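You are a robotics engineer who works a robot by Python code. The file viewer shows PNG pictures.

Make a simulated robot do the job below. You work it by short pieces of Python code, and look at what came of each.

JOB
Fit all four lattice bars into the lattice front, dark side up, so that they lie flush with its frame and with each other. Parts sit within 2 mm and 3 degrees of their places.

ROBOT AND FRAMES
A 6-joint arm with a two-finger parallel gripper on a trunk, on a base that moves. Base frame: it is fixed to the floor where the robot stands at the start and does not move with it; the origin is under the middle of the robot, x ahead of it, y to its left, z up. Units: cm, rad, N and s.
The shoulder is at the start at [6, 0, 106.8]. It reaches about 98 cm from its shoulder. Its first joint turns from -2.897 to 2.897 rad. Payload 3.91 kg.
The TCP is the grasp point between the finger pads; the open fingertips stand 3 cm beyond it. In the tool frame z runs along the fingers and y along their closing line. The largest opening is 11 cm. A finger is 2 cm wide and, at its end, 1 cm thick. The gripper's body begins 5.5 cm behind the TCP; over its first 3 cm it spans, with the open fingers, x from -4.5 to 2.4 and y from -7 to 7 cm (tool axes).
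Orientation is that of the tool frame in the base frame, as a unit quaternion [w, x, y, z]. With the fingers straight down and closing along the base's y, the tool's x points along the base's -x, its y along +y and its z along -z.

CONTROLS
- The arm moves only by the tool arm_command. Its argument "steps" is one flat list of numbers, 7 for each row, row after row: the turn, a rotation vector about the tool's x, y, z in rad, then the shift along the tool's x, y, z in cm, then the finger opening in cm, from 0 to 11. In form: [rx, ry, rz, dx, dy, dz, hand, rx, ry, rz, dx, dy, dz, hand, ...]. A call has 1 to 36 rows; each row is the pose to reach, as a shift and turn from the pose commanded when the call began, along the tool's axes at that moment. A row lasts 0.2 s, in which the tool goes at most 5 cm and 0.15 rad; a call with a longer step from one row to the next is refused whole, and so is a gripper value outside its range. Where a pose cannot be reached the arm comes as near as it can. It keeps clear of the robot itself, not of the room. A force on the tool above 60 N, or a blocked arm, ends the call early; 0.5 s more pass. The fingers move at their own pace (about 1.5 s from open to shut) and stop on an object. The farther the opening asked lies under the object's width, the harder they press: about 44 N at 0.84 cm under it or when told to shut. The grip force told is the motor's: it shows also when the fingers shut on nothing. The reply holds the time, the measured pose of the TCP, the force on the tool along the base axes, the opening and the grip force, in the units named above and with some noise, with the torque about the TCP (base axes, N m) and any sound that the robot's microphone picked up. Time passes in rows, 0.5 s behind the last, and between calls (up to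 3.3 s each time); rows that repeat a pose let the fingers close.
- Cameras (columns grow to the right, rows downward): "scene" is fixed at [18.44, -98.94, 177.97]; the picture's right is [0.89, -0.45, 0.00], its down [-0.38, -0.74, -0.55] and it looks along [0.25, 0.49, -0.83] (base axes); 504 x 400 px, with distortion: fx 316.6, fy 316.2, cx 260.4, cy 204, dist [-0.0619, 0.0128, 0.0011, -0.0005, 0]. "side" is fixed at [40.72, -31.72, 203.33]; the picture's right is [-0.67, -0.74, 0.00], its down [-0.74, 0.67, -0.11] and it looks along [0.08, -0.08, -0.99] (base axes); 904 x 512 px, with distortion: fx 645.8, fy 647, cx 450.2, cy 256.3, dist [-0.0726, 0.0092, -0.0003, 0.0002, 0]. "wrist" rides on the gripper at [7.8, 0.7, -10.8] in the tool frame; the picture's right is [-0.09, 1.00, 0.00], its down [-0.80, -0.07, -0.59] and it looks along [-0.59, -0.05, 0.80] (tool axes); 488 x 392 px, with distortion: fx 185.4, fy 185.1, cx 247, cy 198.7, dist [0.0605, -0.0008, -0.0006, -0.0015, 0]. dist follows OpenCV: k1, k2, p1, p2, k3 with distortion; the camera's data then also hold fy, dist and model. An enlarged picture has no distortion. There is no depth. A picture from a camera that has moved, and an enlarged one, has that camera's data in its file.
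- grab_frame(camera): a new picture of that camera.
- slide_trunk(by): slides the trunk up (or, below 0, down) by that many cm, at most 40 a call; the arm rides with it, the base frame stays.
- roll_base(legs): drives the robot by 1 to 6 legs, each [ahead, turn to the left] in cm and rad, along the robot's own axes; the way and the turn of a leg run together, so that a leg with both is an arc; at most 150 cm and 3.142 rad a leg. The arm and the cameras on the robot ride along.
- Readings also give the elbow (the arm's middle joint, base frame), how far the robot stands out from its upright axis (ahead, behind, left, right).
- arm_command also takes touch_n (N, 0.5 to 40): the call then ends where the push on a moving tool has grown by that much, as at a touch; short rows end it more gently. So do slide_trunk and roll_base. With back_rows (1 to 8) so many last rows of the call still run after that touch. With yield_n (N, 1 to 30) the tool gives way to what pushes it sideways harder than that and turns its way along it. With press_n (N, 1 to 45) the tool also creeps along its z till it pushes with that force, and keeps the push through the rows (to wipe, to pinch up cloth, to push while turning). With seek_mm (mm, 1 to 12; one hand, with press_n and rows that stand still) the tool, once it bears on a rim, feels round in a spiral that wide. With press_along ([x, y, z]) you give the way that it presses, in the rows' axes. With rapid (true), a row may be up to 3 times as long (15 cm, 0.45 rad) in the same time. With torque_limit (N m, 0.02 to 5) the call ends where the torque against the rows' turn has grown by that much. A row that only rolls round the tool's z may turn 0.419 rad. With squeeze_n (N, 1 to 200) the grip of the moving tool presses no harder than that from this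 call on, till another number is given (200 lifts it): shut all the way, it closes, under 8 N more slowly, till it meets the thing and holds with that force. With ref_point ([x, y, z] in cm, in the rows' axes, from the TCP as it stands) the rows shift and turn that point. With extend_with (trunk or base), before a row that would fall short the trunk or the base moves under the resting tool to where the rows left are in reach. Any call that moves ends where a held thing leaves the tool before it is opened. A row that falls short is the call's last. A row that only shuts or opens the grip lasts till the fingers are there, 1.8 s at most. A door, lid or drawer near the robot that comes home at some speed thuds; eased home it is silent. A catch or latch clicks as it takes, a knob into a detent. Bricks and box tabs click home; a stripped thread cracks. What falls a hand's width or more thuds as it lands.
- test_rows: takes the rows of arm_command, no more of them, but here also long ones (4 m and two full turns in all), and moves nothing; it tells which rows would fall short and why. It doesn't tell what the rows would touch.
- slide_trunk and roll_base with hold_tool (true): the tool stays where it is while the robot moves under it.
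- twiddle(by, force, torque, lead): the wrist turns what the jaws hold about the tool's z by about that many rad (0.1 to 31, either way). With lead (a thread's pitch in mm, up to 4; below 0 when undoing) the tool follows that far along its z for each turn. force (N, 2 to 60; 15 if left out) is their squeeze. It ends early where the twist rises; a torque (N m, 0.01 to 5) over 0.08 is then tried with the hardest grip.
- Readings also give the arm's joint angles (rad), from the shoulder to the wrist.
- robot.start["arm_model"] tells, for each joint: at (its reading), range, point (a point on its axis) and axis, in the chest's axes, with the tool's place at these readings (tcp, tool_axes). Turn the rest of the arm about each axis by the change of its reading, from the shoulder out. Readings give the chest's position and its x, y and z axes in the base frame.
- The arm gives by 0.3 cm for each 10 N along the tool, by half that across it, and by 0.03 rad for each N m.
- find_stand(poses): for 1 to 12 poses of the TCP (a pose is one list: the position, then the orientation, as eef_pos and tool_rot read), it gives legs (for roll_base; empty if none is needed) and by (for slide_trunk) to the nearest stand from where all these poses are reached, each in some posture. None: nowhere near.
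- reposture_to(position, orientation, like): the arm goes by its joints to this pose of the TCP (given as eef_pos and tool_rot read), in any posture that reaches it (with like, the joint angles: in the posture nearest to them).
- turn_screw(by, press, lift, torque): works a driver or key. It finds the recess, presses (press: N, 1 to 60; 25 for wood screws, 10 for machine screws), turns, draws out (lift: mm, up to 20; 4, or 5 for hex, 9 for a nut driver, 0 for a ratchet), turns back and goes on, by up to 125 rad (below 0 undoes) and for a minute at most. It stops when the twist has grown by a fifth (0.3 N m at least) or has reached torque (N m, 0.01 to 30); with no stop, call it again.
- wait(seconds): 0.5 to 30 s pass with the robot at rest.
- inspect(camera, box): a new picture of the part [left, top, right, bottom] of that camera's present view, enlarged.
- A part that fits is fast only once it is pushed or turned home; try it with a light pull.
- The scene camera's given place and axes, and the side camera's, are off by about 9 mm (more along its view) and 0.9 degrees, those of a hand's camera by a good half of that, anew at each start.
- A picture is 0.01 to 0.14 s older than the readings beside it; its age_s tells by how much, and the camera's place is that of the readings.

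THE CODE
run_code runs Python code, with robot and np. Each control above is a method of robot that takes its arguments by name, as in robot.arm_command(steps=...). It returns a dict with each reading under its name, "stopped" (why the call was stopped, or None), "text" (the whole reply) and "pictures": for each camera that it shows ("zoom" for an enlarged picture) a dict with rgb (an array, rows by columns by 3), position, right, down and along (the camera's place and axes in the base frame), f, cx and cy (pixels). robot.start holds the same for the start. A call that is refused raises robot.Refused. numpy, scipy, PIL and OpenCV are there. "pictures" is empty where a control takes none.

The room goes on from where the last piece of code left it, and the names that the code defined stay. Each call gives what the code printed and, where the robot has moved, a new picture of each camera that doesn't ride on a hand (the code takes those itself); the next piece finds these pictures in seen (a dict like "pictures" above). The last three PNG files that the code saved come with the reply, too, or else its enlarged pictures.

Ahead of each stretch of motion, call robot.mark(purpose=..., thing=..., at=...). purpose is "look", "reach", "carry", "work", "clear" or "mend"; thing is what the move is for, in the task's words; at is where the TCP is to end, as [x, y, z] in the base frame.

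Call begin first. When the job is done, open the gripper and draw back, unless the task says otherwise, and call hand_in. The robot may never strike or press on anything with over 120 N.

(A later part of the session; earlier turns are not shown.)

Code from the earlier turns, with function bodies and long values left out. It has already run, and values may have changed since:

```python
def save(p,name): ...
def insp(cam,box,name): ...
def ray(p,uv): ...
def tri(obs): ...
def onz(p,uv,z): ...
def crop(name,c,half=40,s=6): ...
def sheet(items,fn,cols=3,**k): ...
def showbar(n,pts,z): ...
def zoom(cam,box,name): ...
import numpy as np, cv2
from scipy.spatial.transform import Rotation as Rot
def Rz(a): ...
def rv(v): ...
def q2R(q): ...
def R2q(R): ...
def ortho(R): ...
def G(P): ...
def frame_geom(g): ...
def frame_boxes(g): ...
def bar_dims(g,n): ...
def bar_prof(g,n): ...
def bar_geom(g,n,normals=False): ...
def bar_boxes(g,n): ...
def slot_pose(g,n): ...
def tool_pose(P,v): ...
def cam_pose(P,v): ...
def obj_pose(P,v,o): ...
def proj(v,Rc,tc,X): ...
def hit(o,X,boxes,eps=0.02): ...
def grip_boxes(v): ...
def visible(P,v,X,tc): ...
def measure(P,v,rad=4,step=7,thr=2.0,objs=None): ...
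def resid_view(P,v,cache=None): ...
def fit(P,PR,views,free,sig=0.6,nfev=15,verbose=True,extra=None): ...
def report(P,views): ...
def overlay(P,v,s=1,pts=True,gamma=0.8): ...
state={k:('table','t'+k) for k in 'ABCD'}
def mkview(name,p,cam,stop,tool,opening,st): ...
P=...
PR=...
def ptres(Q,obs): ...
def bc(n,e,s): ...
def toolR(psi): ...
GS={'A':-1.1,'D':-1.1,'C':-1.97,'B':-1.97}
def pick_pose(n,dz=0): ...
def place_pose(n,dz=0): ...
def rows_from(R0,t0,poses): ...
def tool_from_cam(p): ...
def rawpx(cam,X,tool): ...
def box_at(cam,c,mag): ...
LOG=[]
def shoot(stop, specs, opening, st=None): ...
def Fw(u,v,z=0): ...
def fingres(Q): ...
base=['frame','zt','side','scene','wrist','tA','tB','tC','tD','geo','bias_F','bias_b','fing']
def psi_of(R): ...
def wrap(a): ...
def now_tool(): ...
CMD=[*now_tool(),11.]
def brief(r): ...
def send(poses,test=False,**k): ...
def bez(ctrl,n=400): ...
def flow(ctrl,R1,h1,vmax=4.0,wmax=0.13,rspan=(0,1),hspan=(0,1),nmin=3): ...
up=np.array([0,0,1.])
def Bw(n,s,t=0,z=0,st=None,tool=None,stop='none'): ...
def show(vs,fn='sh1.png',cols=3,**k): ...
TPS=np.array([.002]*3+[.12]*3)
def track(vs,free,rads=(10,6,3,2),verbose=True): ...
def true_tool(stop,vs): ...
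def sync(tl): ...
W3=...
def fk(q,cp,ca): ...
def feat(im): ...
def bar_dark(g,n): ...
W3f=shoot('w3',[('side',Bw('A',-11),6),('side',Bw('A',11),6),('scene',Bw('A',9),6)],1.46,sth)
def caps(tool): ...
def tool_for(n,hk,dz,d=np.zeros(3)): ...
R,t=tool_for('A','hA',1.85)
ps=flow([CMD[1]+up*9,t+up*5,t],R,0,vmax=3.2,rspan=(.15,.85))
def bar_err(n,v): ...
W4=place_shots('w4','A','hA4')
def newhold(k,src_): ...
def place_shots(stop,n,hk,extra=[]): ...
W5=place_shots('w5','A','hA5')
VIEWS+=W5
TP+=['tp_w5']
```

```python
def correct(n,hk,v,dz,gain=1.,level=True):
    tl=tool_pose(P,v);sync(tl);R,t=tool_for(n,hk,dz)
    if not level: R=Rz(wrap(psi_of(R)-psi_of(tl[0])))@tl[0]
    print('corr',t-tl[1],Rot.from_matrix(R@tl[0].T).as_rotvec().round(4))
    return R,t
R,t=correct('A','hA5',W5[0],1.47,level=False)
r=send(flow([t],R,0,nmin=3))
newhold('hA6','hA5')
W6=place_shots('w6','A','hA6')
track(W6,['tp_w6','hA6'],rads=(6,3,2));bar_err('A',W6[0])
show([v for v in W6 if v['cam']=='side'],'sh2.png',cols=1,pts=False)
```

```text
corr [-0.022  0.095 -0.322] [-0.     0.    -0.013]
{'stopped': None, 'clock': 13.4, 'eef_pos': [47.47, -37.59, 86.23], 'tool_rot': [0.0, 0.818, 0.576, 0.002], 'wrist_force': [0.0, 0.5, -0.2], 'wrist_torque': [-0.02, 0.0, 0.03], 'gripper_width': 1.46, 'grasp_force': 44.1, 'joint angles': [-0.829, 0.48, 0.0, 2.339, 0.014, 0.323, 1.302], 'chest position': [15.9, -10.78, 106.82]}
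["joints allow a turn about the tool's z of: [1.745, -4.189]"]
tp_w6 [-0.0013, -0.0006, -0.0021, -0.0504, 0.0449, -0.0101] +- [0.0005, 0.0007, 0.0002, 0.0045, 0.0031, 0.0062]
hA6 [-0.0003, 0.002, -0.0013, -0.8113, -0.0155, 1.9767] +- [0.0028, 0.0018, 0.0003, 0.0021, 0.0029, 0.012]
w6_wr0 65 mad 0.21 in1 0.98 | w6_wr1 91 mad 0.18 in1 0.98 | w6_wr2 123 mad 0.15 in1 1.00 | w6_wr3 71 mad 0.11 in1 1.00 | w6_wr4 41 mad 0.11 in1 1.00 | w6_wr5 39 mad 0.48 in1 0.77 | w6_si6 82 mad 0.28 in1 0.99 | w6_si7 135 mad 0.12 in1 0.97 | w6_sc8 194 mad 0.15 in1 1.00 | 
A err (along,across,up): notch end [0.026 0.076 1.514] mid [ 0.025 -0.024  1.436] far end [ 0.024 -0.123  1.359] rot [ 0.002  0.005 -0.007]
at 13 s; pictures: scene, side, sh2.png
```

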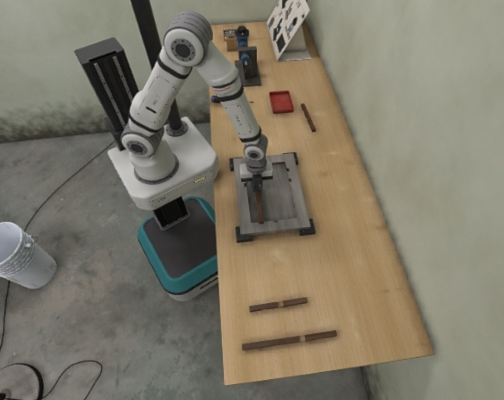

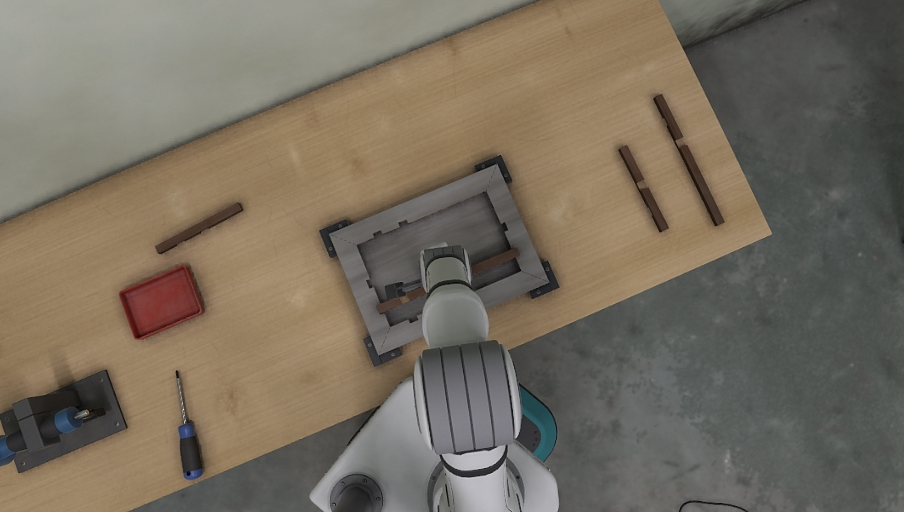

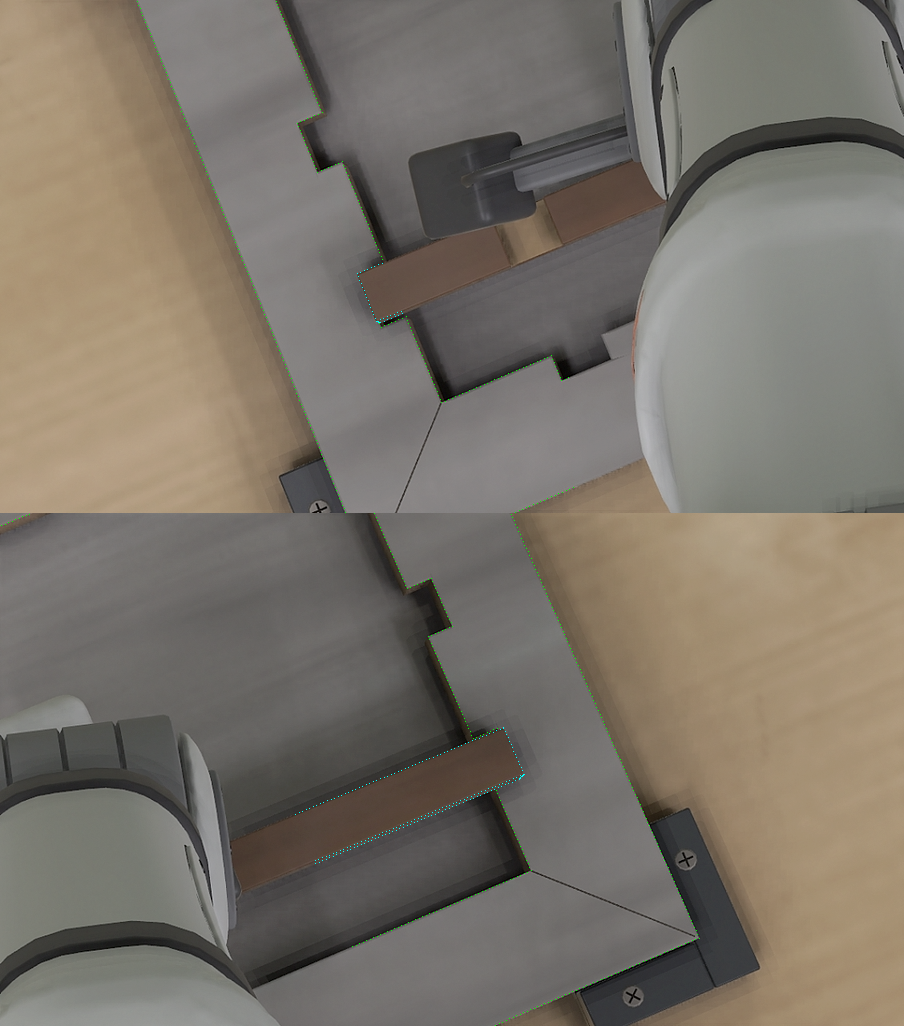

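```python
r=robot.wait(seconds=1.0);LOG.append(r);brief(r)
newhold('hA7','hA6')
W7=place_shots('w7','A','hA7')
track(W7,['tp_w7','hA7'],rads=(6,3,2),verbose=False);bar_err('A',W7[0])
print(P['hA7'])
show([v for v in W7 if v['cam']=='side'],'sh2.png',cols=1,pts=False)
```

```text
{'stopped': None, 'clock': 14.4, 'eef_pos': [47.47, -37.59, 86.24], 'tool_rot': [0.0, 0.818, 0.576, 0.002], 'wrist_force': [-0.9, 0.7, -0.1], 'wrist_torque': [-0.02, 0.0, -0.02], 'gripper_width': 1.46, 'grasp_force': 43.8, 'joint angles': [-0.829, 0.48, 0.0, 2.337, 0.014, 0.323, 1.304], 'chest position': [15.89, -10.77, 106.82]}
['mean force: [0.19, 0.08, -0.45]']
A err (along,across,up): notch end [0.021 0.082 1.549] mid [ 0.02  -0.017  1.451] far end [ 0.019 -0.115  1.353] rot [ 0.002  0.007 -0.007]
[ 0.     0.004 -0.001 -0.809 -0.013  1.976]
at 14 s; pictures: scene, side, sh2.png
```

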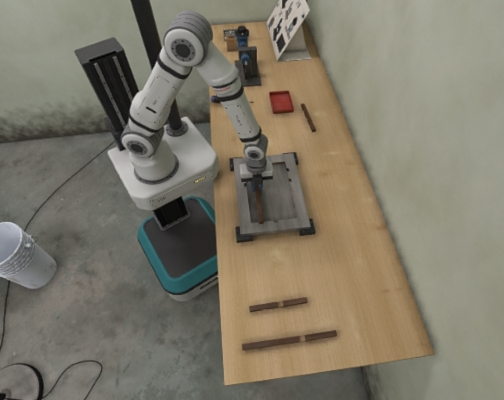

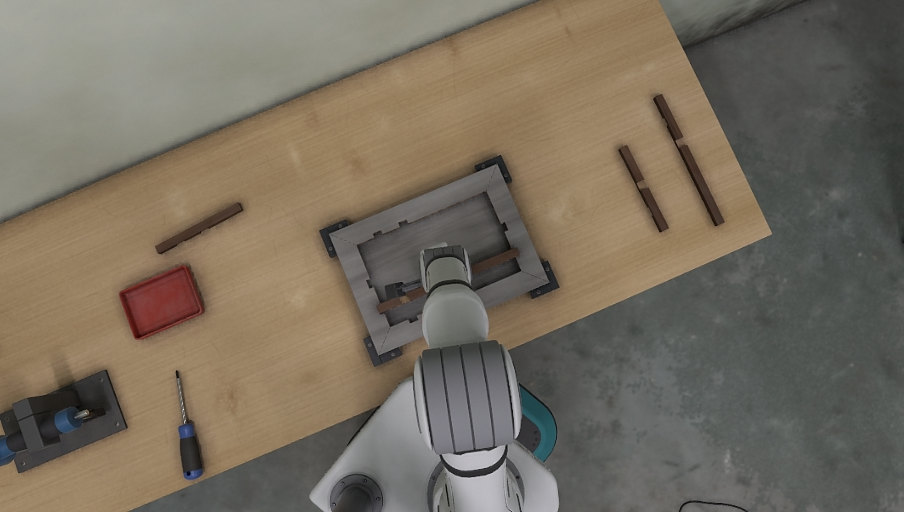

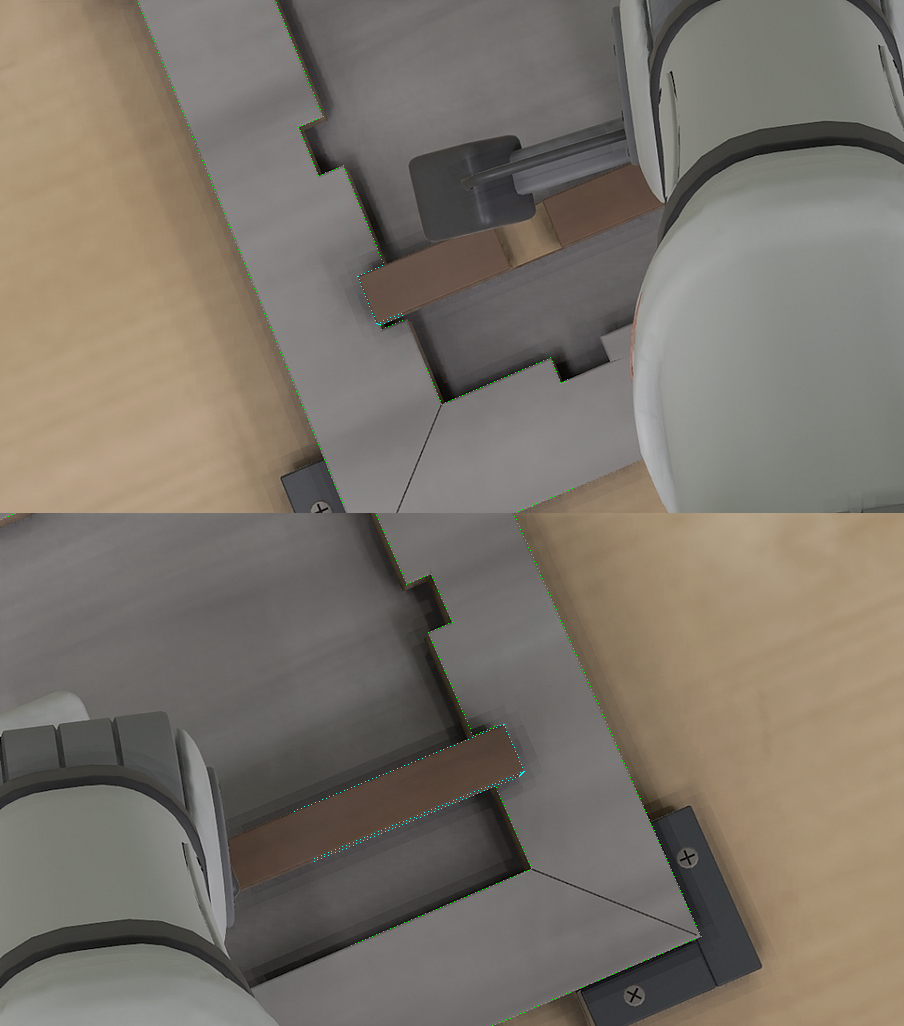

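```python
R,t=correct('A','hA7',W7[0],1.47,level=False)
r=send(flow([t],R,0,nmin=2))
newhold('hA8','hA7')
W8=place_shots('w8','A','hA8')
track(W8,['tp_w8','hA8'],rads=(6,3,2),verbose=False);bar_err('A',W8[0])
print(P['hA8'])
show([v for v in W8 if v['cam']=='side'],'sh2.png',cols=1,pts=False)
```

```text
corr [0.027 0.031 0.013] [ 0.    -0.     0.007]
{'stopped': None, 'clock': 15.0, 'eef_pos': [47.59, -37.61, 86.13], 'tool_rot': [-0.001, 0.815, 0.579, 0.002], 'wrist_force': [0.0, 0.2, -0.8], 'wrist_torque': [-0.02, 0.02, 0.0], 'gripper_width': 1.46, 'grasp_force': 43.6, 'joint angles': [-0.833, 0.482, 0.0, 2.337, 0.014, 0.323, 1.299], 'chest position': [15.89, -10.77, 106.82]}
["joints allow a turn about the tool's z of: [1.745, -4.189]"]
A err (along,across,up): notch end [-0.074  0.007  1.484] mid [-0.074 -0.     1.384] far end [-0.074 -0.008  1.285] rot [ 0.002  0.007 -0.001]
[ 0.     0.004 -0.002 -0.811 -0.022  1.983]
at 15 s; pictures: scene, side, sh2.png
```

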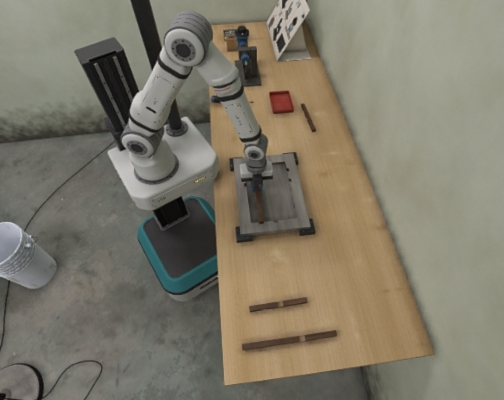

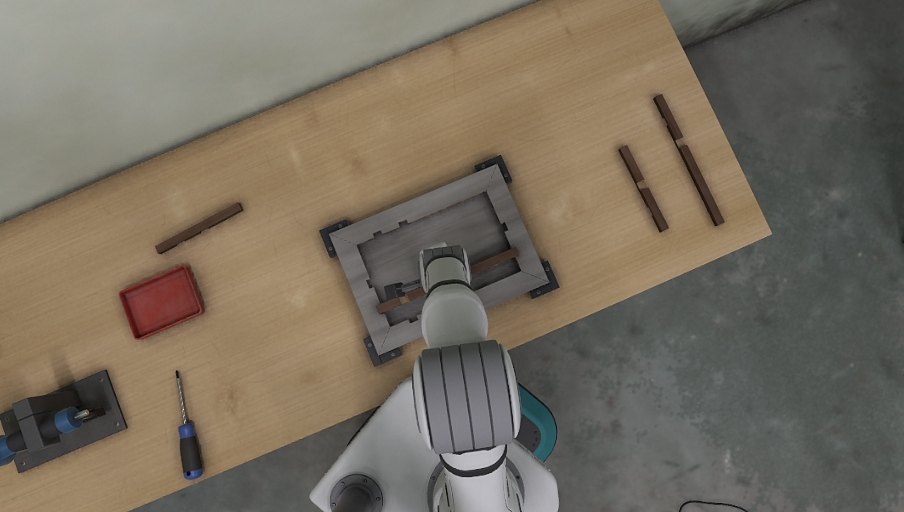

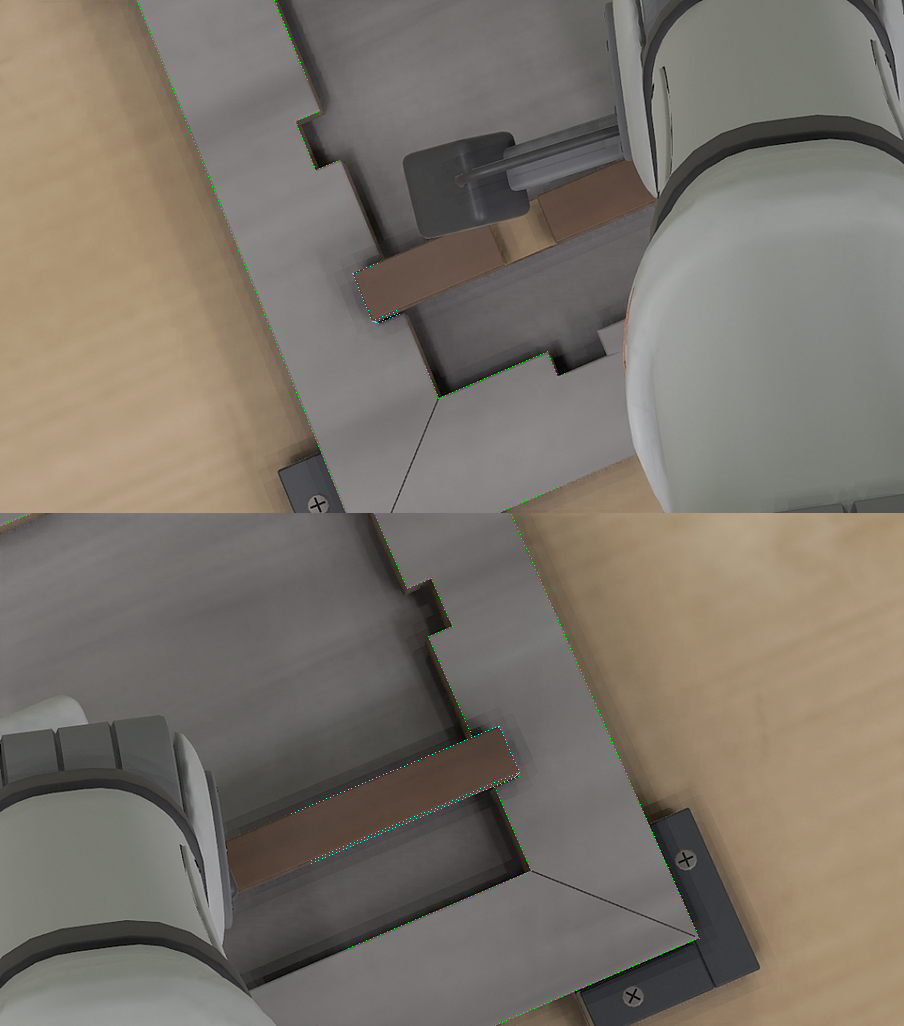

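```python
R,t=correct('A','hA8',W8[0],1.30,level=False)
ps=[(R,t,0.)]+[(R,t-up*d,0.) for d in (0.15,0.35,0.6,0.9,1.15,1.35)]
r=send(ps,touch_n=6)
newhold('hA9','hA8');PR['hA9'][1][1]=.03
W9=place_shots('w9','A','hA9')
track(W9,['tp_w9','hA9'],rads=(10,6,3,2),verbose=False);bar_err('A',W9[0])
print(P['hA9'])
show([v for v in W9 if v['cam']=='side'],'sh2.png',cols=1,pts=False)
```

```text
corr [-0.015 -0.054 -0.09 ] [-0.    -0.     0.001]
{'stopped': "stopped in row 7: the force on the tool changed by as much as was asked; the commanded pose now lies on the row's line, as far along as the tool got", 'clock': 16.8, 'eef_pos': [47.57, -37.69, 85.28], 'tool_rot': [0.003, 0.815, 0.58, -0.001], 'wrist_force': [1.7, 2.0, 1.0], 'wrist_torque': [-0.24, 0.05, 0.03], 'gripper_width': 1.46, 'grasp_force': 44.0, 'joint angles': [-0.834, 0.503, 0.0, 2.339, -0.009, 0.295, 1.319], 'chest position': [15.9, -10.74, 106.82]}
["joints allow a turn about the tool's z of: [1.745, -4.189]", "stopped in row 7: the force on the tool changed by as much as was asked; the commanded pose now lies on the row's line, as far along as the tool got"]
A err (along,across,up): notch end [ 0.043 -0.002 -0.029] mid [0.028 0.016 0.603] far end [0.014 0.033 1.236] rot [ 0.005 -0.045  0.001]
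[ 0.001 -0.039 -0.001 -0.779 -0.008  1.949]
at 17 s; pictures: scene, side, sh2.png
```

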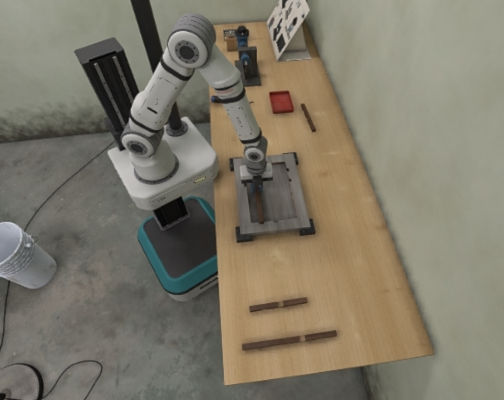

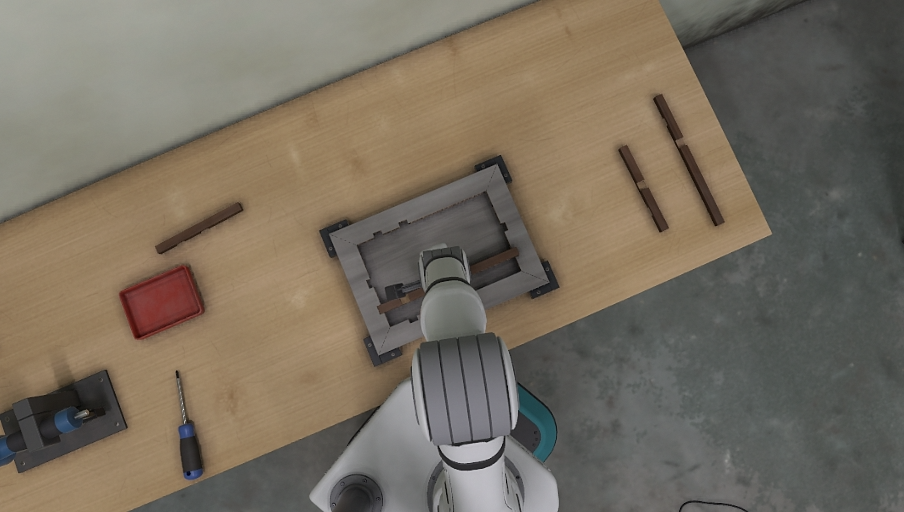

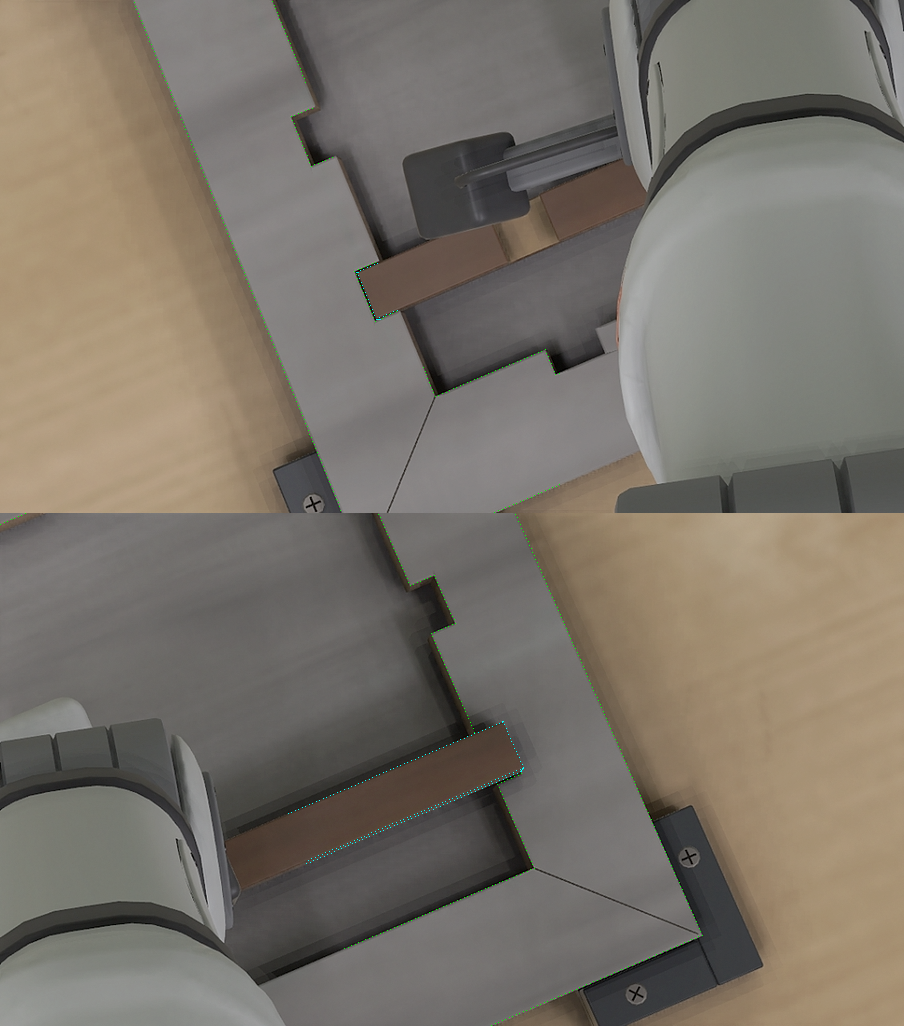

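```python
tl=tool_pose(P,W9[0]);sync(tl);Rf=Rz(P['frame'][3]);eu,ev=Rf[:,0],Rf[:,1]
R,t=tl[0],tl[1]-0.07*eu-0.015*ev
ps=[(R,t,0.),(R,t-up*.05,0.)]+[(R,t-up*d,0.) for d in (0.15,0.3,0.5,0.7)]
r=send(ps,touch_n=7)
newhold('hA10','hA9');PR['hA10'][1][1]=.05
W10=place_shots('w10','A','hA10')
track(W10,['tp_w10','hA10'],rads=(12,8,5,3,2),verbose=False);bar_err('A',W10[0])
print(P['hA10'])
show([v for v in W10 if v['cam']=='side'],'sh2.png',cols=1,pts=False)
show([v for v in W10 if v['cam']!='side'][::2],'sh1.png',cols=2,pts=False)
```

```text
{'stopped': None, 'clock': 18.3, 'eef_pos': [47.46, -37.57, 84.84], 'tool_rot': [-0.005, 0.816, 0.578, 0.008], 'wrist_force': [-2.5, -0.7, 3.4], 'wrist_torque': [0.41, -0.1, -0.01], 'gripper_width': 1.46, 'grasp_force': 43.6, 'joint angles': [-0.824, 0.518, 0.0, 2.334, 0.065, 0.29, 1.241], 'chest position': [15.87, -10.78, 106.83]}
["joints allow a turn about the tool's z of: [1.745, -4.189]"]
A err (along,across,up): notch end [-0.023  0.026 -0.063] mid [-0.024  0.027  0.069] far end [-0.024  0.028  0.202] rot [ 0.005 -0.009  0.   ]
[ 0.001 -0.027 -0.002 -0.789 -0.012  1.933]
at 18 s; pictures: scene, side, sh2.png, sh1.png
```

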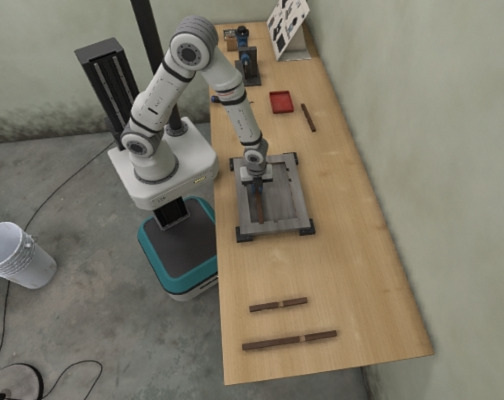

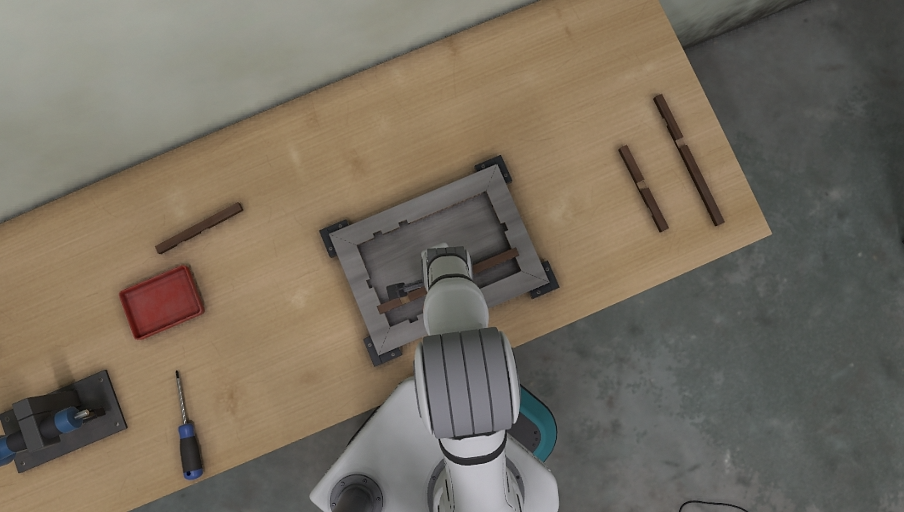

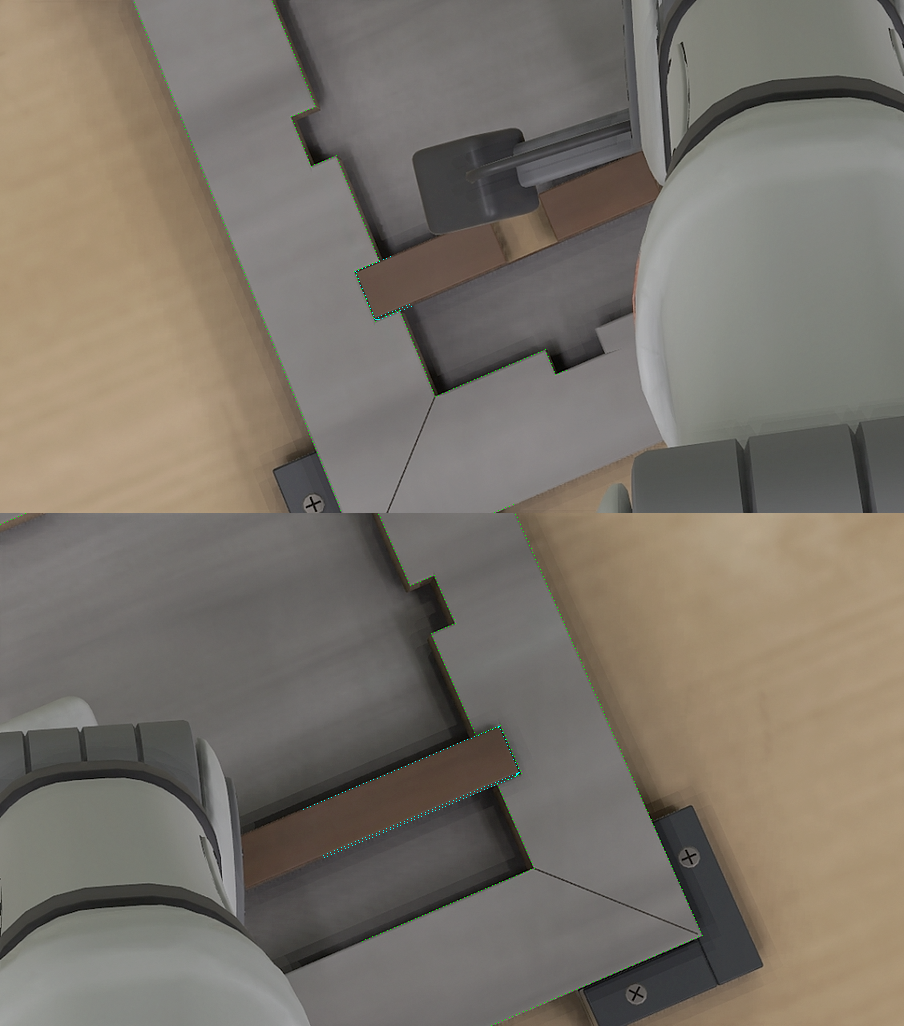

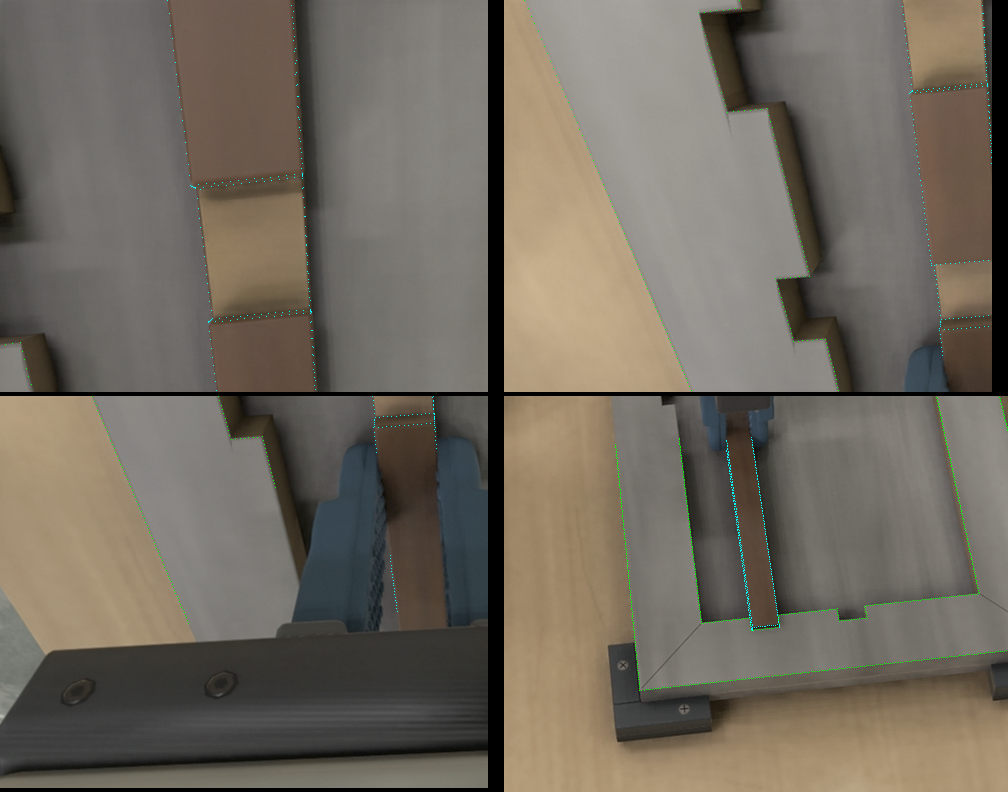

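```python
def flow(ctrl,R1,h1,vmax=4.2,wmax=0.14,rspan=(0,1),hspan=(0,1),nmin=3,start=None,a=0.22,b=0.42):
    R0,t0,h0=start or CMD;C=bez([t0]+list(ctrl));s=np.r_[0,np.cumsum(np.linalg.norm(np.diff(C,axis=0),axis=1))];L=s[-1]
    w=Rot.from_matrix(R0.T@R1).as_rotvec()
    uu=np.linspace(0,1,1001);vel=np.where(uu<a,np.sin(np.pi/2*uu/a)**2,np.where(uu>1-b,np.sin(np.pi/2*(1-uu)/b)**2,1));ee=np.cumsum(vel);ee=(ee-ee[0])/(ee[-1]-ee[0])
    for n in range(nmin,37):
        e=np.interp(np.arange(n+1)/n,uu,ee)
        T=np.stack([np.interp(e*L,s,C[:,i]) for i in range(3)],1)
        er=np.clip((e-rspan[0])/(rspan[1]-rspan[0]),0,1);eh=np.clip((e-hspan[0])/(hspan[1]-hspan[0]),0,1)
        if np.linalg.norm(np.diff(T,axis=0),axis=1).max()<=vmax and np.diff(er).max()*np.linalg.norm(w)<=wmax: break
    return [(R0@rv(w*er[i]),T[i],float(h0+(h1-h0)*eh[i])) for i in range(1,n+1)]
# best guess of the pose now commanded
t8=tool_pose(P,W8[0]);z9=tool_pose(P,W9[0])[1][2]
CMD[0]=Rz(0.0)@t8[0];CMD[1]=t8[1]+np.array([-0.015,-0.054,0])-0.07*eu-0.015*ev;CMD[1][2]=z9-0.7
print(CMD[1],tool_pose(P,W10[0])[1])
robot.mark(purpose='clear',thing='long lattice bar with two upper notches',at=[float(x) for x in CMD[1]])
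r=send([(CMD[0],CMD[1],3.2)])
state['A']=('in','iA');P['iA']=np.array([0,0,0,-0.02,0.02,0.]);PR['iA']=(np.zeros(6),np.array([.01,.01,.01,.1,.1,.2]))
WA=place_shots('w11','A','hA10')
for v in WA: v['state']=dict(state)
track(WA,['tp_w11','iA'],rads=(8,5,3,2),verbose=False);bar_err('A',WA[0])
tl=tool_pose(P,WA[0]);print(tl[1]-CMD[1],Rot.from_matrix(tl[0]@CMD[0].T).as_rotvec().round(4))
R,t=pick_pose('C')
ps=flow([CMD[1]+up*12,t+up*16,t],R,3.8,rspan=(.08,.9),hspan=(.2,.6))
print(len(ps),np.array([p[1] for p in ps]),send(ps,test=True)['text'])
show([v for v in WA if v['cam']!='side'][::2],'sh1.png',cols=2,pts=False)
```

```text
[ 47.551 -37.575  84.598] [ 47.539 -37.679  84.767]
{'stopped': None, 'clock': 19.5, 'eef_pos': [47.47, -37.6, 84.8], 'tool_rot': [-0.004, 0.816, 0.579, 0.009], 'wrist_force': [0.5, 0.4, 0.4], 'wrist_torque': [0.0, 0.0, -0.01], 'gripper_width': 3.15, 'grasp_force': 0.1, 'joint angles': [-0.822, 0.52, 0.0, 2.334, 0.07, 0.291, 1.234], 'chest position': [15.89, -10.77, 106.82]}
['mean force: [-0.11, -0.13, -0.01]', "joints allow a turn about the tool's z of: [1.745, -4.189]"]
A err (along,across,up): notch end [-0.014  0.013 -0.093] mid [-0.014  0.014 -0.038] far end [-0.014  0.014  0.017] rot [-0.005 -0.004  0.   ]
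[-0.007 -0.131  0.139] [ 0.014 -0.007 -0.   ]
21 [[ 47.551 -37.577  84.74 ]
 [ 47.515 -37.679  85.632]
 [ 47.239 -38.451  87.521]
 [ 46.499 -40.529  89.724]
 [ 45.438 -43.505  91.484]
 [ 44.282 -46.747  92.706]
 [ 43.088 -50.099  93.535]
 [ 41.873 -53.507  94.052]
 [ 40.649 -56.942  94.29 ]
 [ 39.422 -60.384  94.259]
 [ 38.2   -63.813  93.943]
 [ 36.992 -67.201  93.3  ]
 [ 35.824 -70.477  92.259]
 [ 34.781 -73.403  90.78 ]
 [ 33.969 -75.682  88.927]
 [ 33.457 -77.117  86.943]
 [ 33.217 -77.792  85.211]
 [ 33.138 -78.014  83.993]
 [ 33.121 -78.061  83.316]
 [ 33.119 -78.066  83.056]
 [ 33.119 -78.066  83.019]] every row is in reach
at 20 s; pictures: scene, side, sh1.png
```

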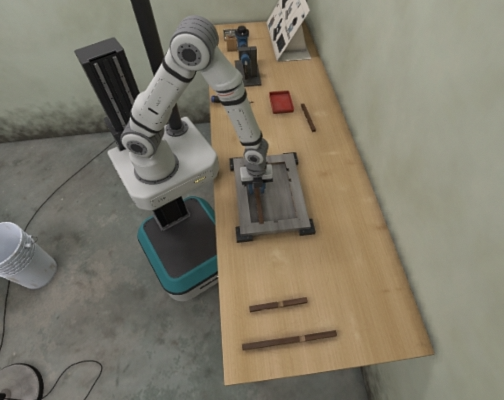

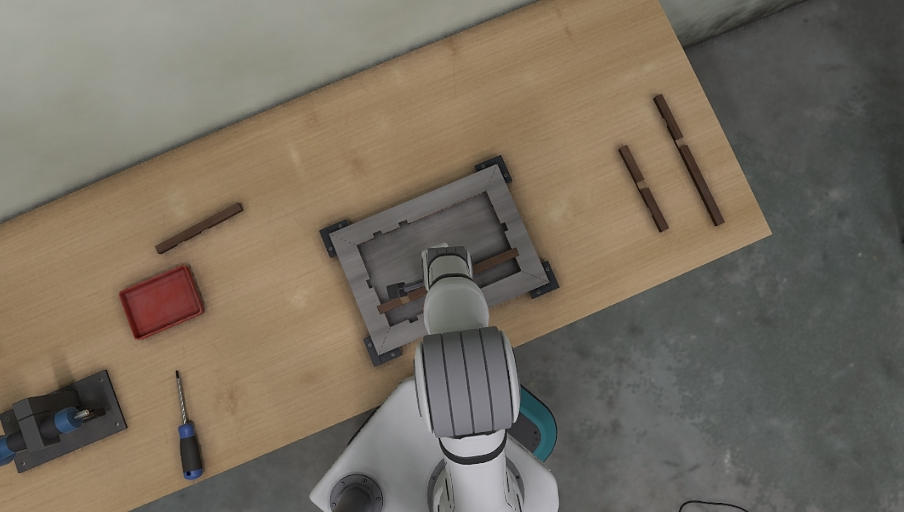

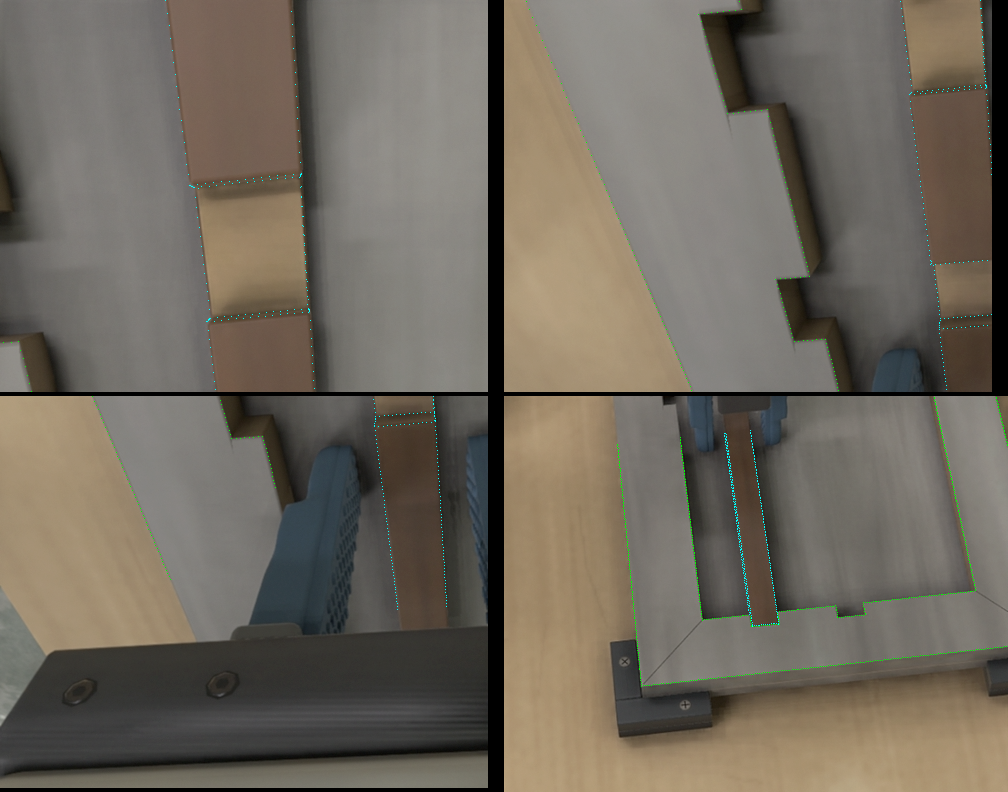

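```python
VIEWS+=WA;TP+=['tp_w11']
robot.mark(purpose='reach',thing='short lattice bar with one upper and one lower notch',at=[float(x) for x in t])
r=send(ps)
def pick_shots(stop,n,st):
    tl=now_tool();b=lambda s,t=0,z=0:Bw(n,s,t,z,st,tl);L=bar_dims(G(P),n)[0]
    sp=[('wrist',b(GS[n]-7),4),('wrist',b(GS[n]-3),4),('wrist',b(GS[n]+2),4),('side',b(-L+2),6),('side',b(L-2),6),('scene',b(0),6)]
    vs=shoot(stop,sp,LOG[-1]['gripper_width'],st);PR['tp_'+stop]=(np.zeros(6),TPS)
    for v in vs:
        if v['cam']!='wrist': v['caps']=caps(v['tool'])
    return vs
W12=pick_shots('w12','C',state)
track(W12,['tp_w12'],rads=(14,8,5,3,2))
tl=tool_pose(P,W12[0]);print(tl[1],tl[1]-CMD[1],Rot.from_matrix(tl[0]@CMD[0].T).as_rotvec().round(4))
show([v for v in W12 if v['cam']!='side'],'sh1.png',cols=2)
```

```text
{'stopped': None, 'clock': 23.9, 'eef_pos': [32.76, -78.02, 83.01], 'tool_rot': [0.0, 0.152, 0.988, 0.0], 'wrist_force': [-2.9, 0.3, 4.6], 'wrist_torque': [0.09, 0.1, 0.03], 'gripper_width': 3.76, 'grasp_force': 0.0, 'joint angles': [-0.115, 0.949, 0.0, 1.41, 0.0, 0.782, -1.009], 'chest position': [15.86, -10.74, 106.83]}
["joints allow a turn about the tool's z of: [4.014, -1.92]"]
tp_w12 [-0.0001, 0.0004, 0.0007, -0.1357, 0.0956, 0.0702] +- [0.002, 0.0019, 0.0006, 0.0264, 0.0099, 0.0302]
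w12_wr0 36 mad 0.33 in1 0.97 | w12_wr1 48 mad 0.25 in1 1.00 | w12_wr2 41 mad 0.18 in1 1.00 | w12_si4 32 mad 0.21 in1 1.00 | w12_sc5 14 mad 0.39 in1 1.00 | 
[ 32.686 -78.105  82.956] [-0.433 -0.039 -0.063] [ 0.001  0.001 -0.001]
at 24 s; pictures: scene, side, sh1.png
```

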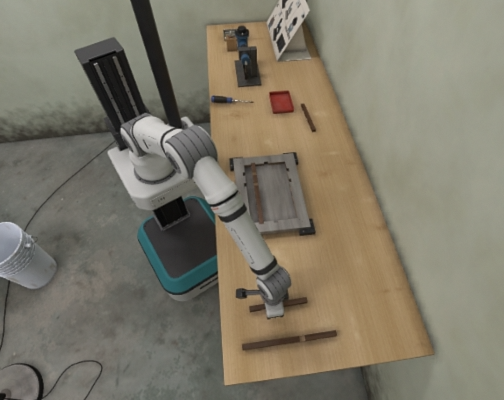

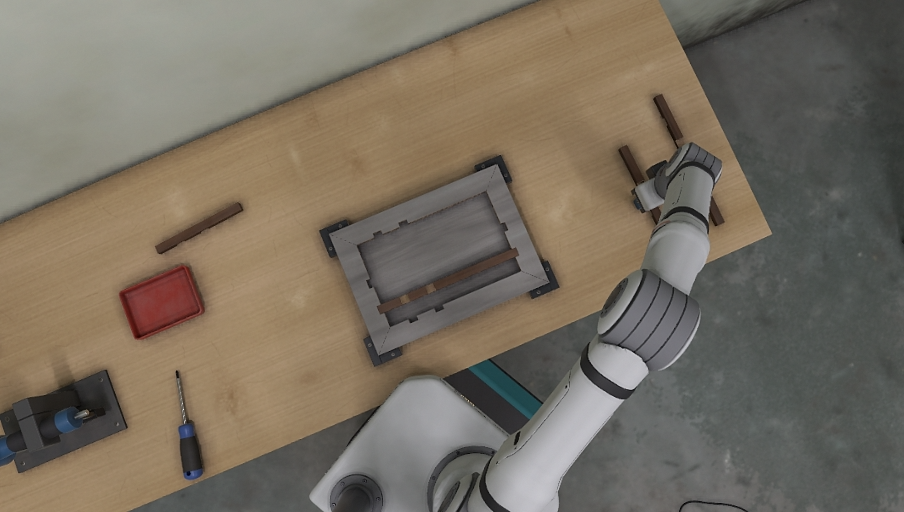

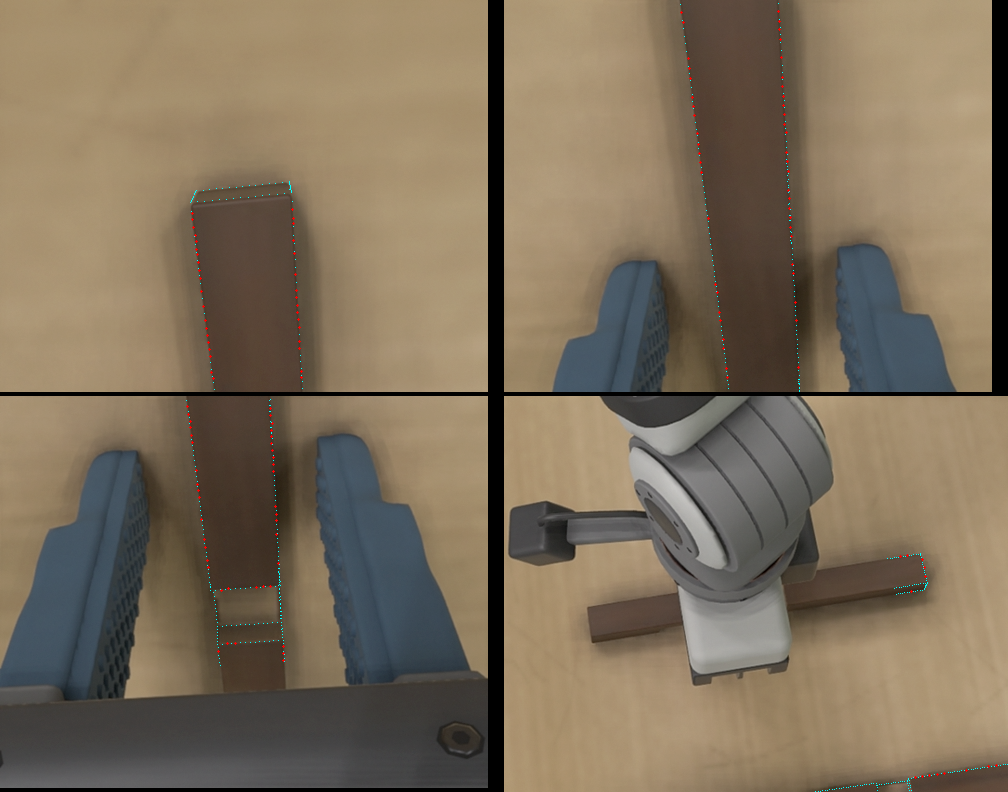

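```python
CMD[1][2]=82.82
t=CMD[1]+up*0.32
r=send([(CMD[0],t,3.4),(CMD[0],t,3.0),(CMD[0],t,0.)])
P['hC']=np.array([0,0,0,GS['C'],0,2.12]);PR['hC']=(P['hC'].copy(),np.array([.003,.02,.01,.4,.03,.2]))
sth=dict(state,C=('held','hC'))
W13=pick_shots('w13','C',sth)
track(W13,['tp_w13','hC'],rads=(20,12,8,5,3,2))
tl=tool_pose(P,W13[0]);print(tl[1],tl[1]-CMD[1],Rot.from_matrix(tl[0]@CMD[0].T).as_rotvec().round(4))
Rb,tb=obj_pose(P,W13[0],'C');print(tb,psi_of(Rb),P['tC'],P['zt']+G(P)['h'],Rb[2])
show([v for v in W13 if v['cam']!='side'],'sh1.png',cols=2)
```

```text
{'stopped': None, 'clock': 24.9, 'eef_pos': [33.02, -78.12, 83.11], 'tool_rot': [0.0, 0.151, 0.989, 0.002], 'wrist_force': [0.3, -0.2, -0.1], 'wrist_torque': [-0.01, 0.07, -0.01], 'gripper_width': 1.48, 'grasp_force': 44.2, 'joint angles': [-0.117, 0.948, 0.0, 1.407, 0.002, 0.791, -1.009], 'chest position': [15.89, -10.79, 106.82]}
['mean force: [0.04, 0.25, -0.01]', "joints allow a turn about the tool's z of: [4.014, -1.92]"]
tp_w13 [-0.0, 0.0, -0.0002, -0.1539, 0.1369, 0.0369] +- [0.002, 0.002, 0.0019, 0.0133, 0.025, 0.0512]
hC [0.0002, -0.0073, 0.0028, -2.2517, -0.0009, 2.03] +- [0.003, 0.0047, 0.001, 0.0089, 0.0062, 0.0141]
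w13_wr0 37 mad 0.25 in1 1.00 | w13_wr1 42 mad 0.25 in1 1.00 | w13_wr2 20 mad 0.34 in1 1.00 | w13_si4 31 mad 0.17 in1 1.00 | w13_sc5 15 mad 0.26 in1 1.00 | 
[ 32.794 -78.111  83.025] [-0.325 -0.045 -0.115] [ 0.004 -0.001 -0.001]
[ 34.945 -78.777  80.995] -0.3008295788387951 [ 34.999 -78.654  -0.303] [81.007] [0.007 0.004 1.   ]
at 25 s; pictures: scene, side, sh1.png
```

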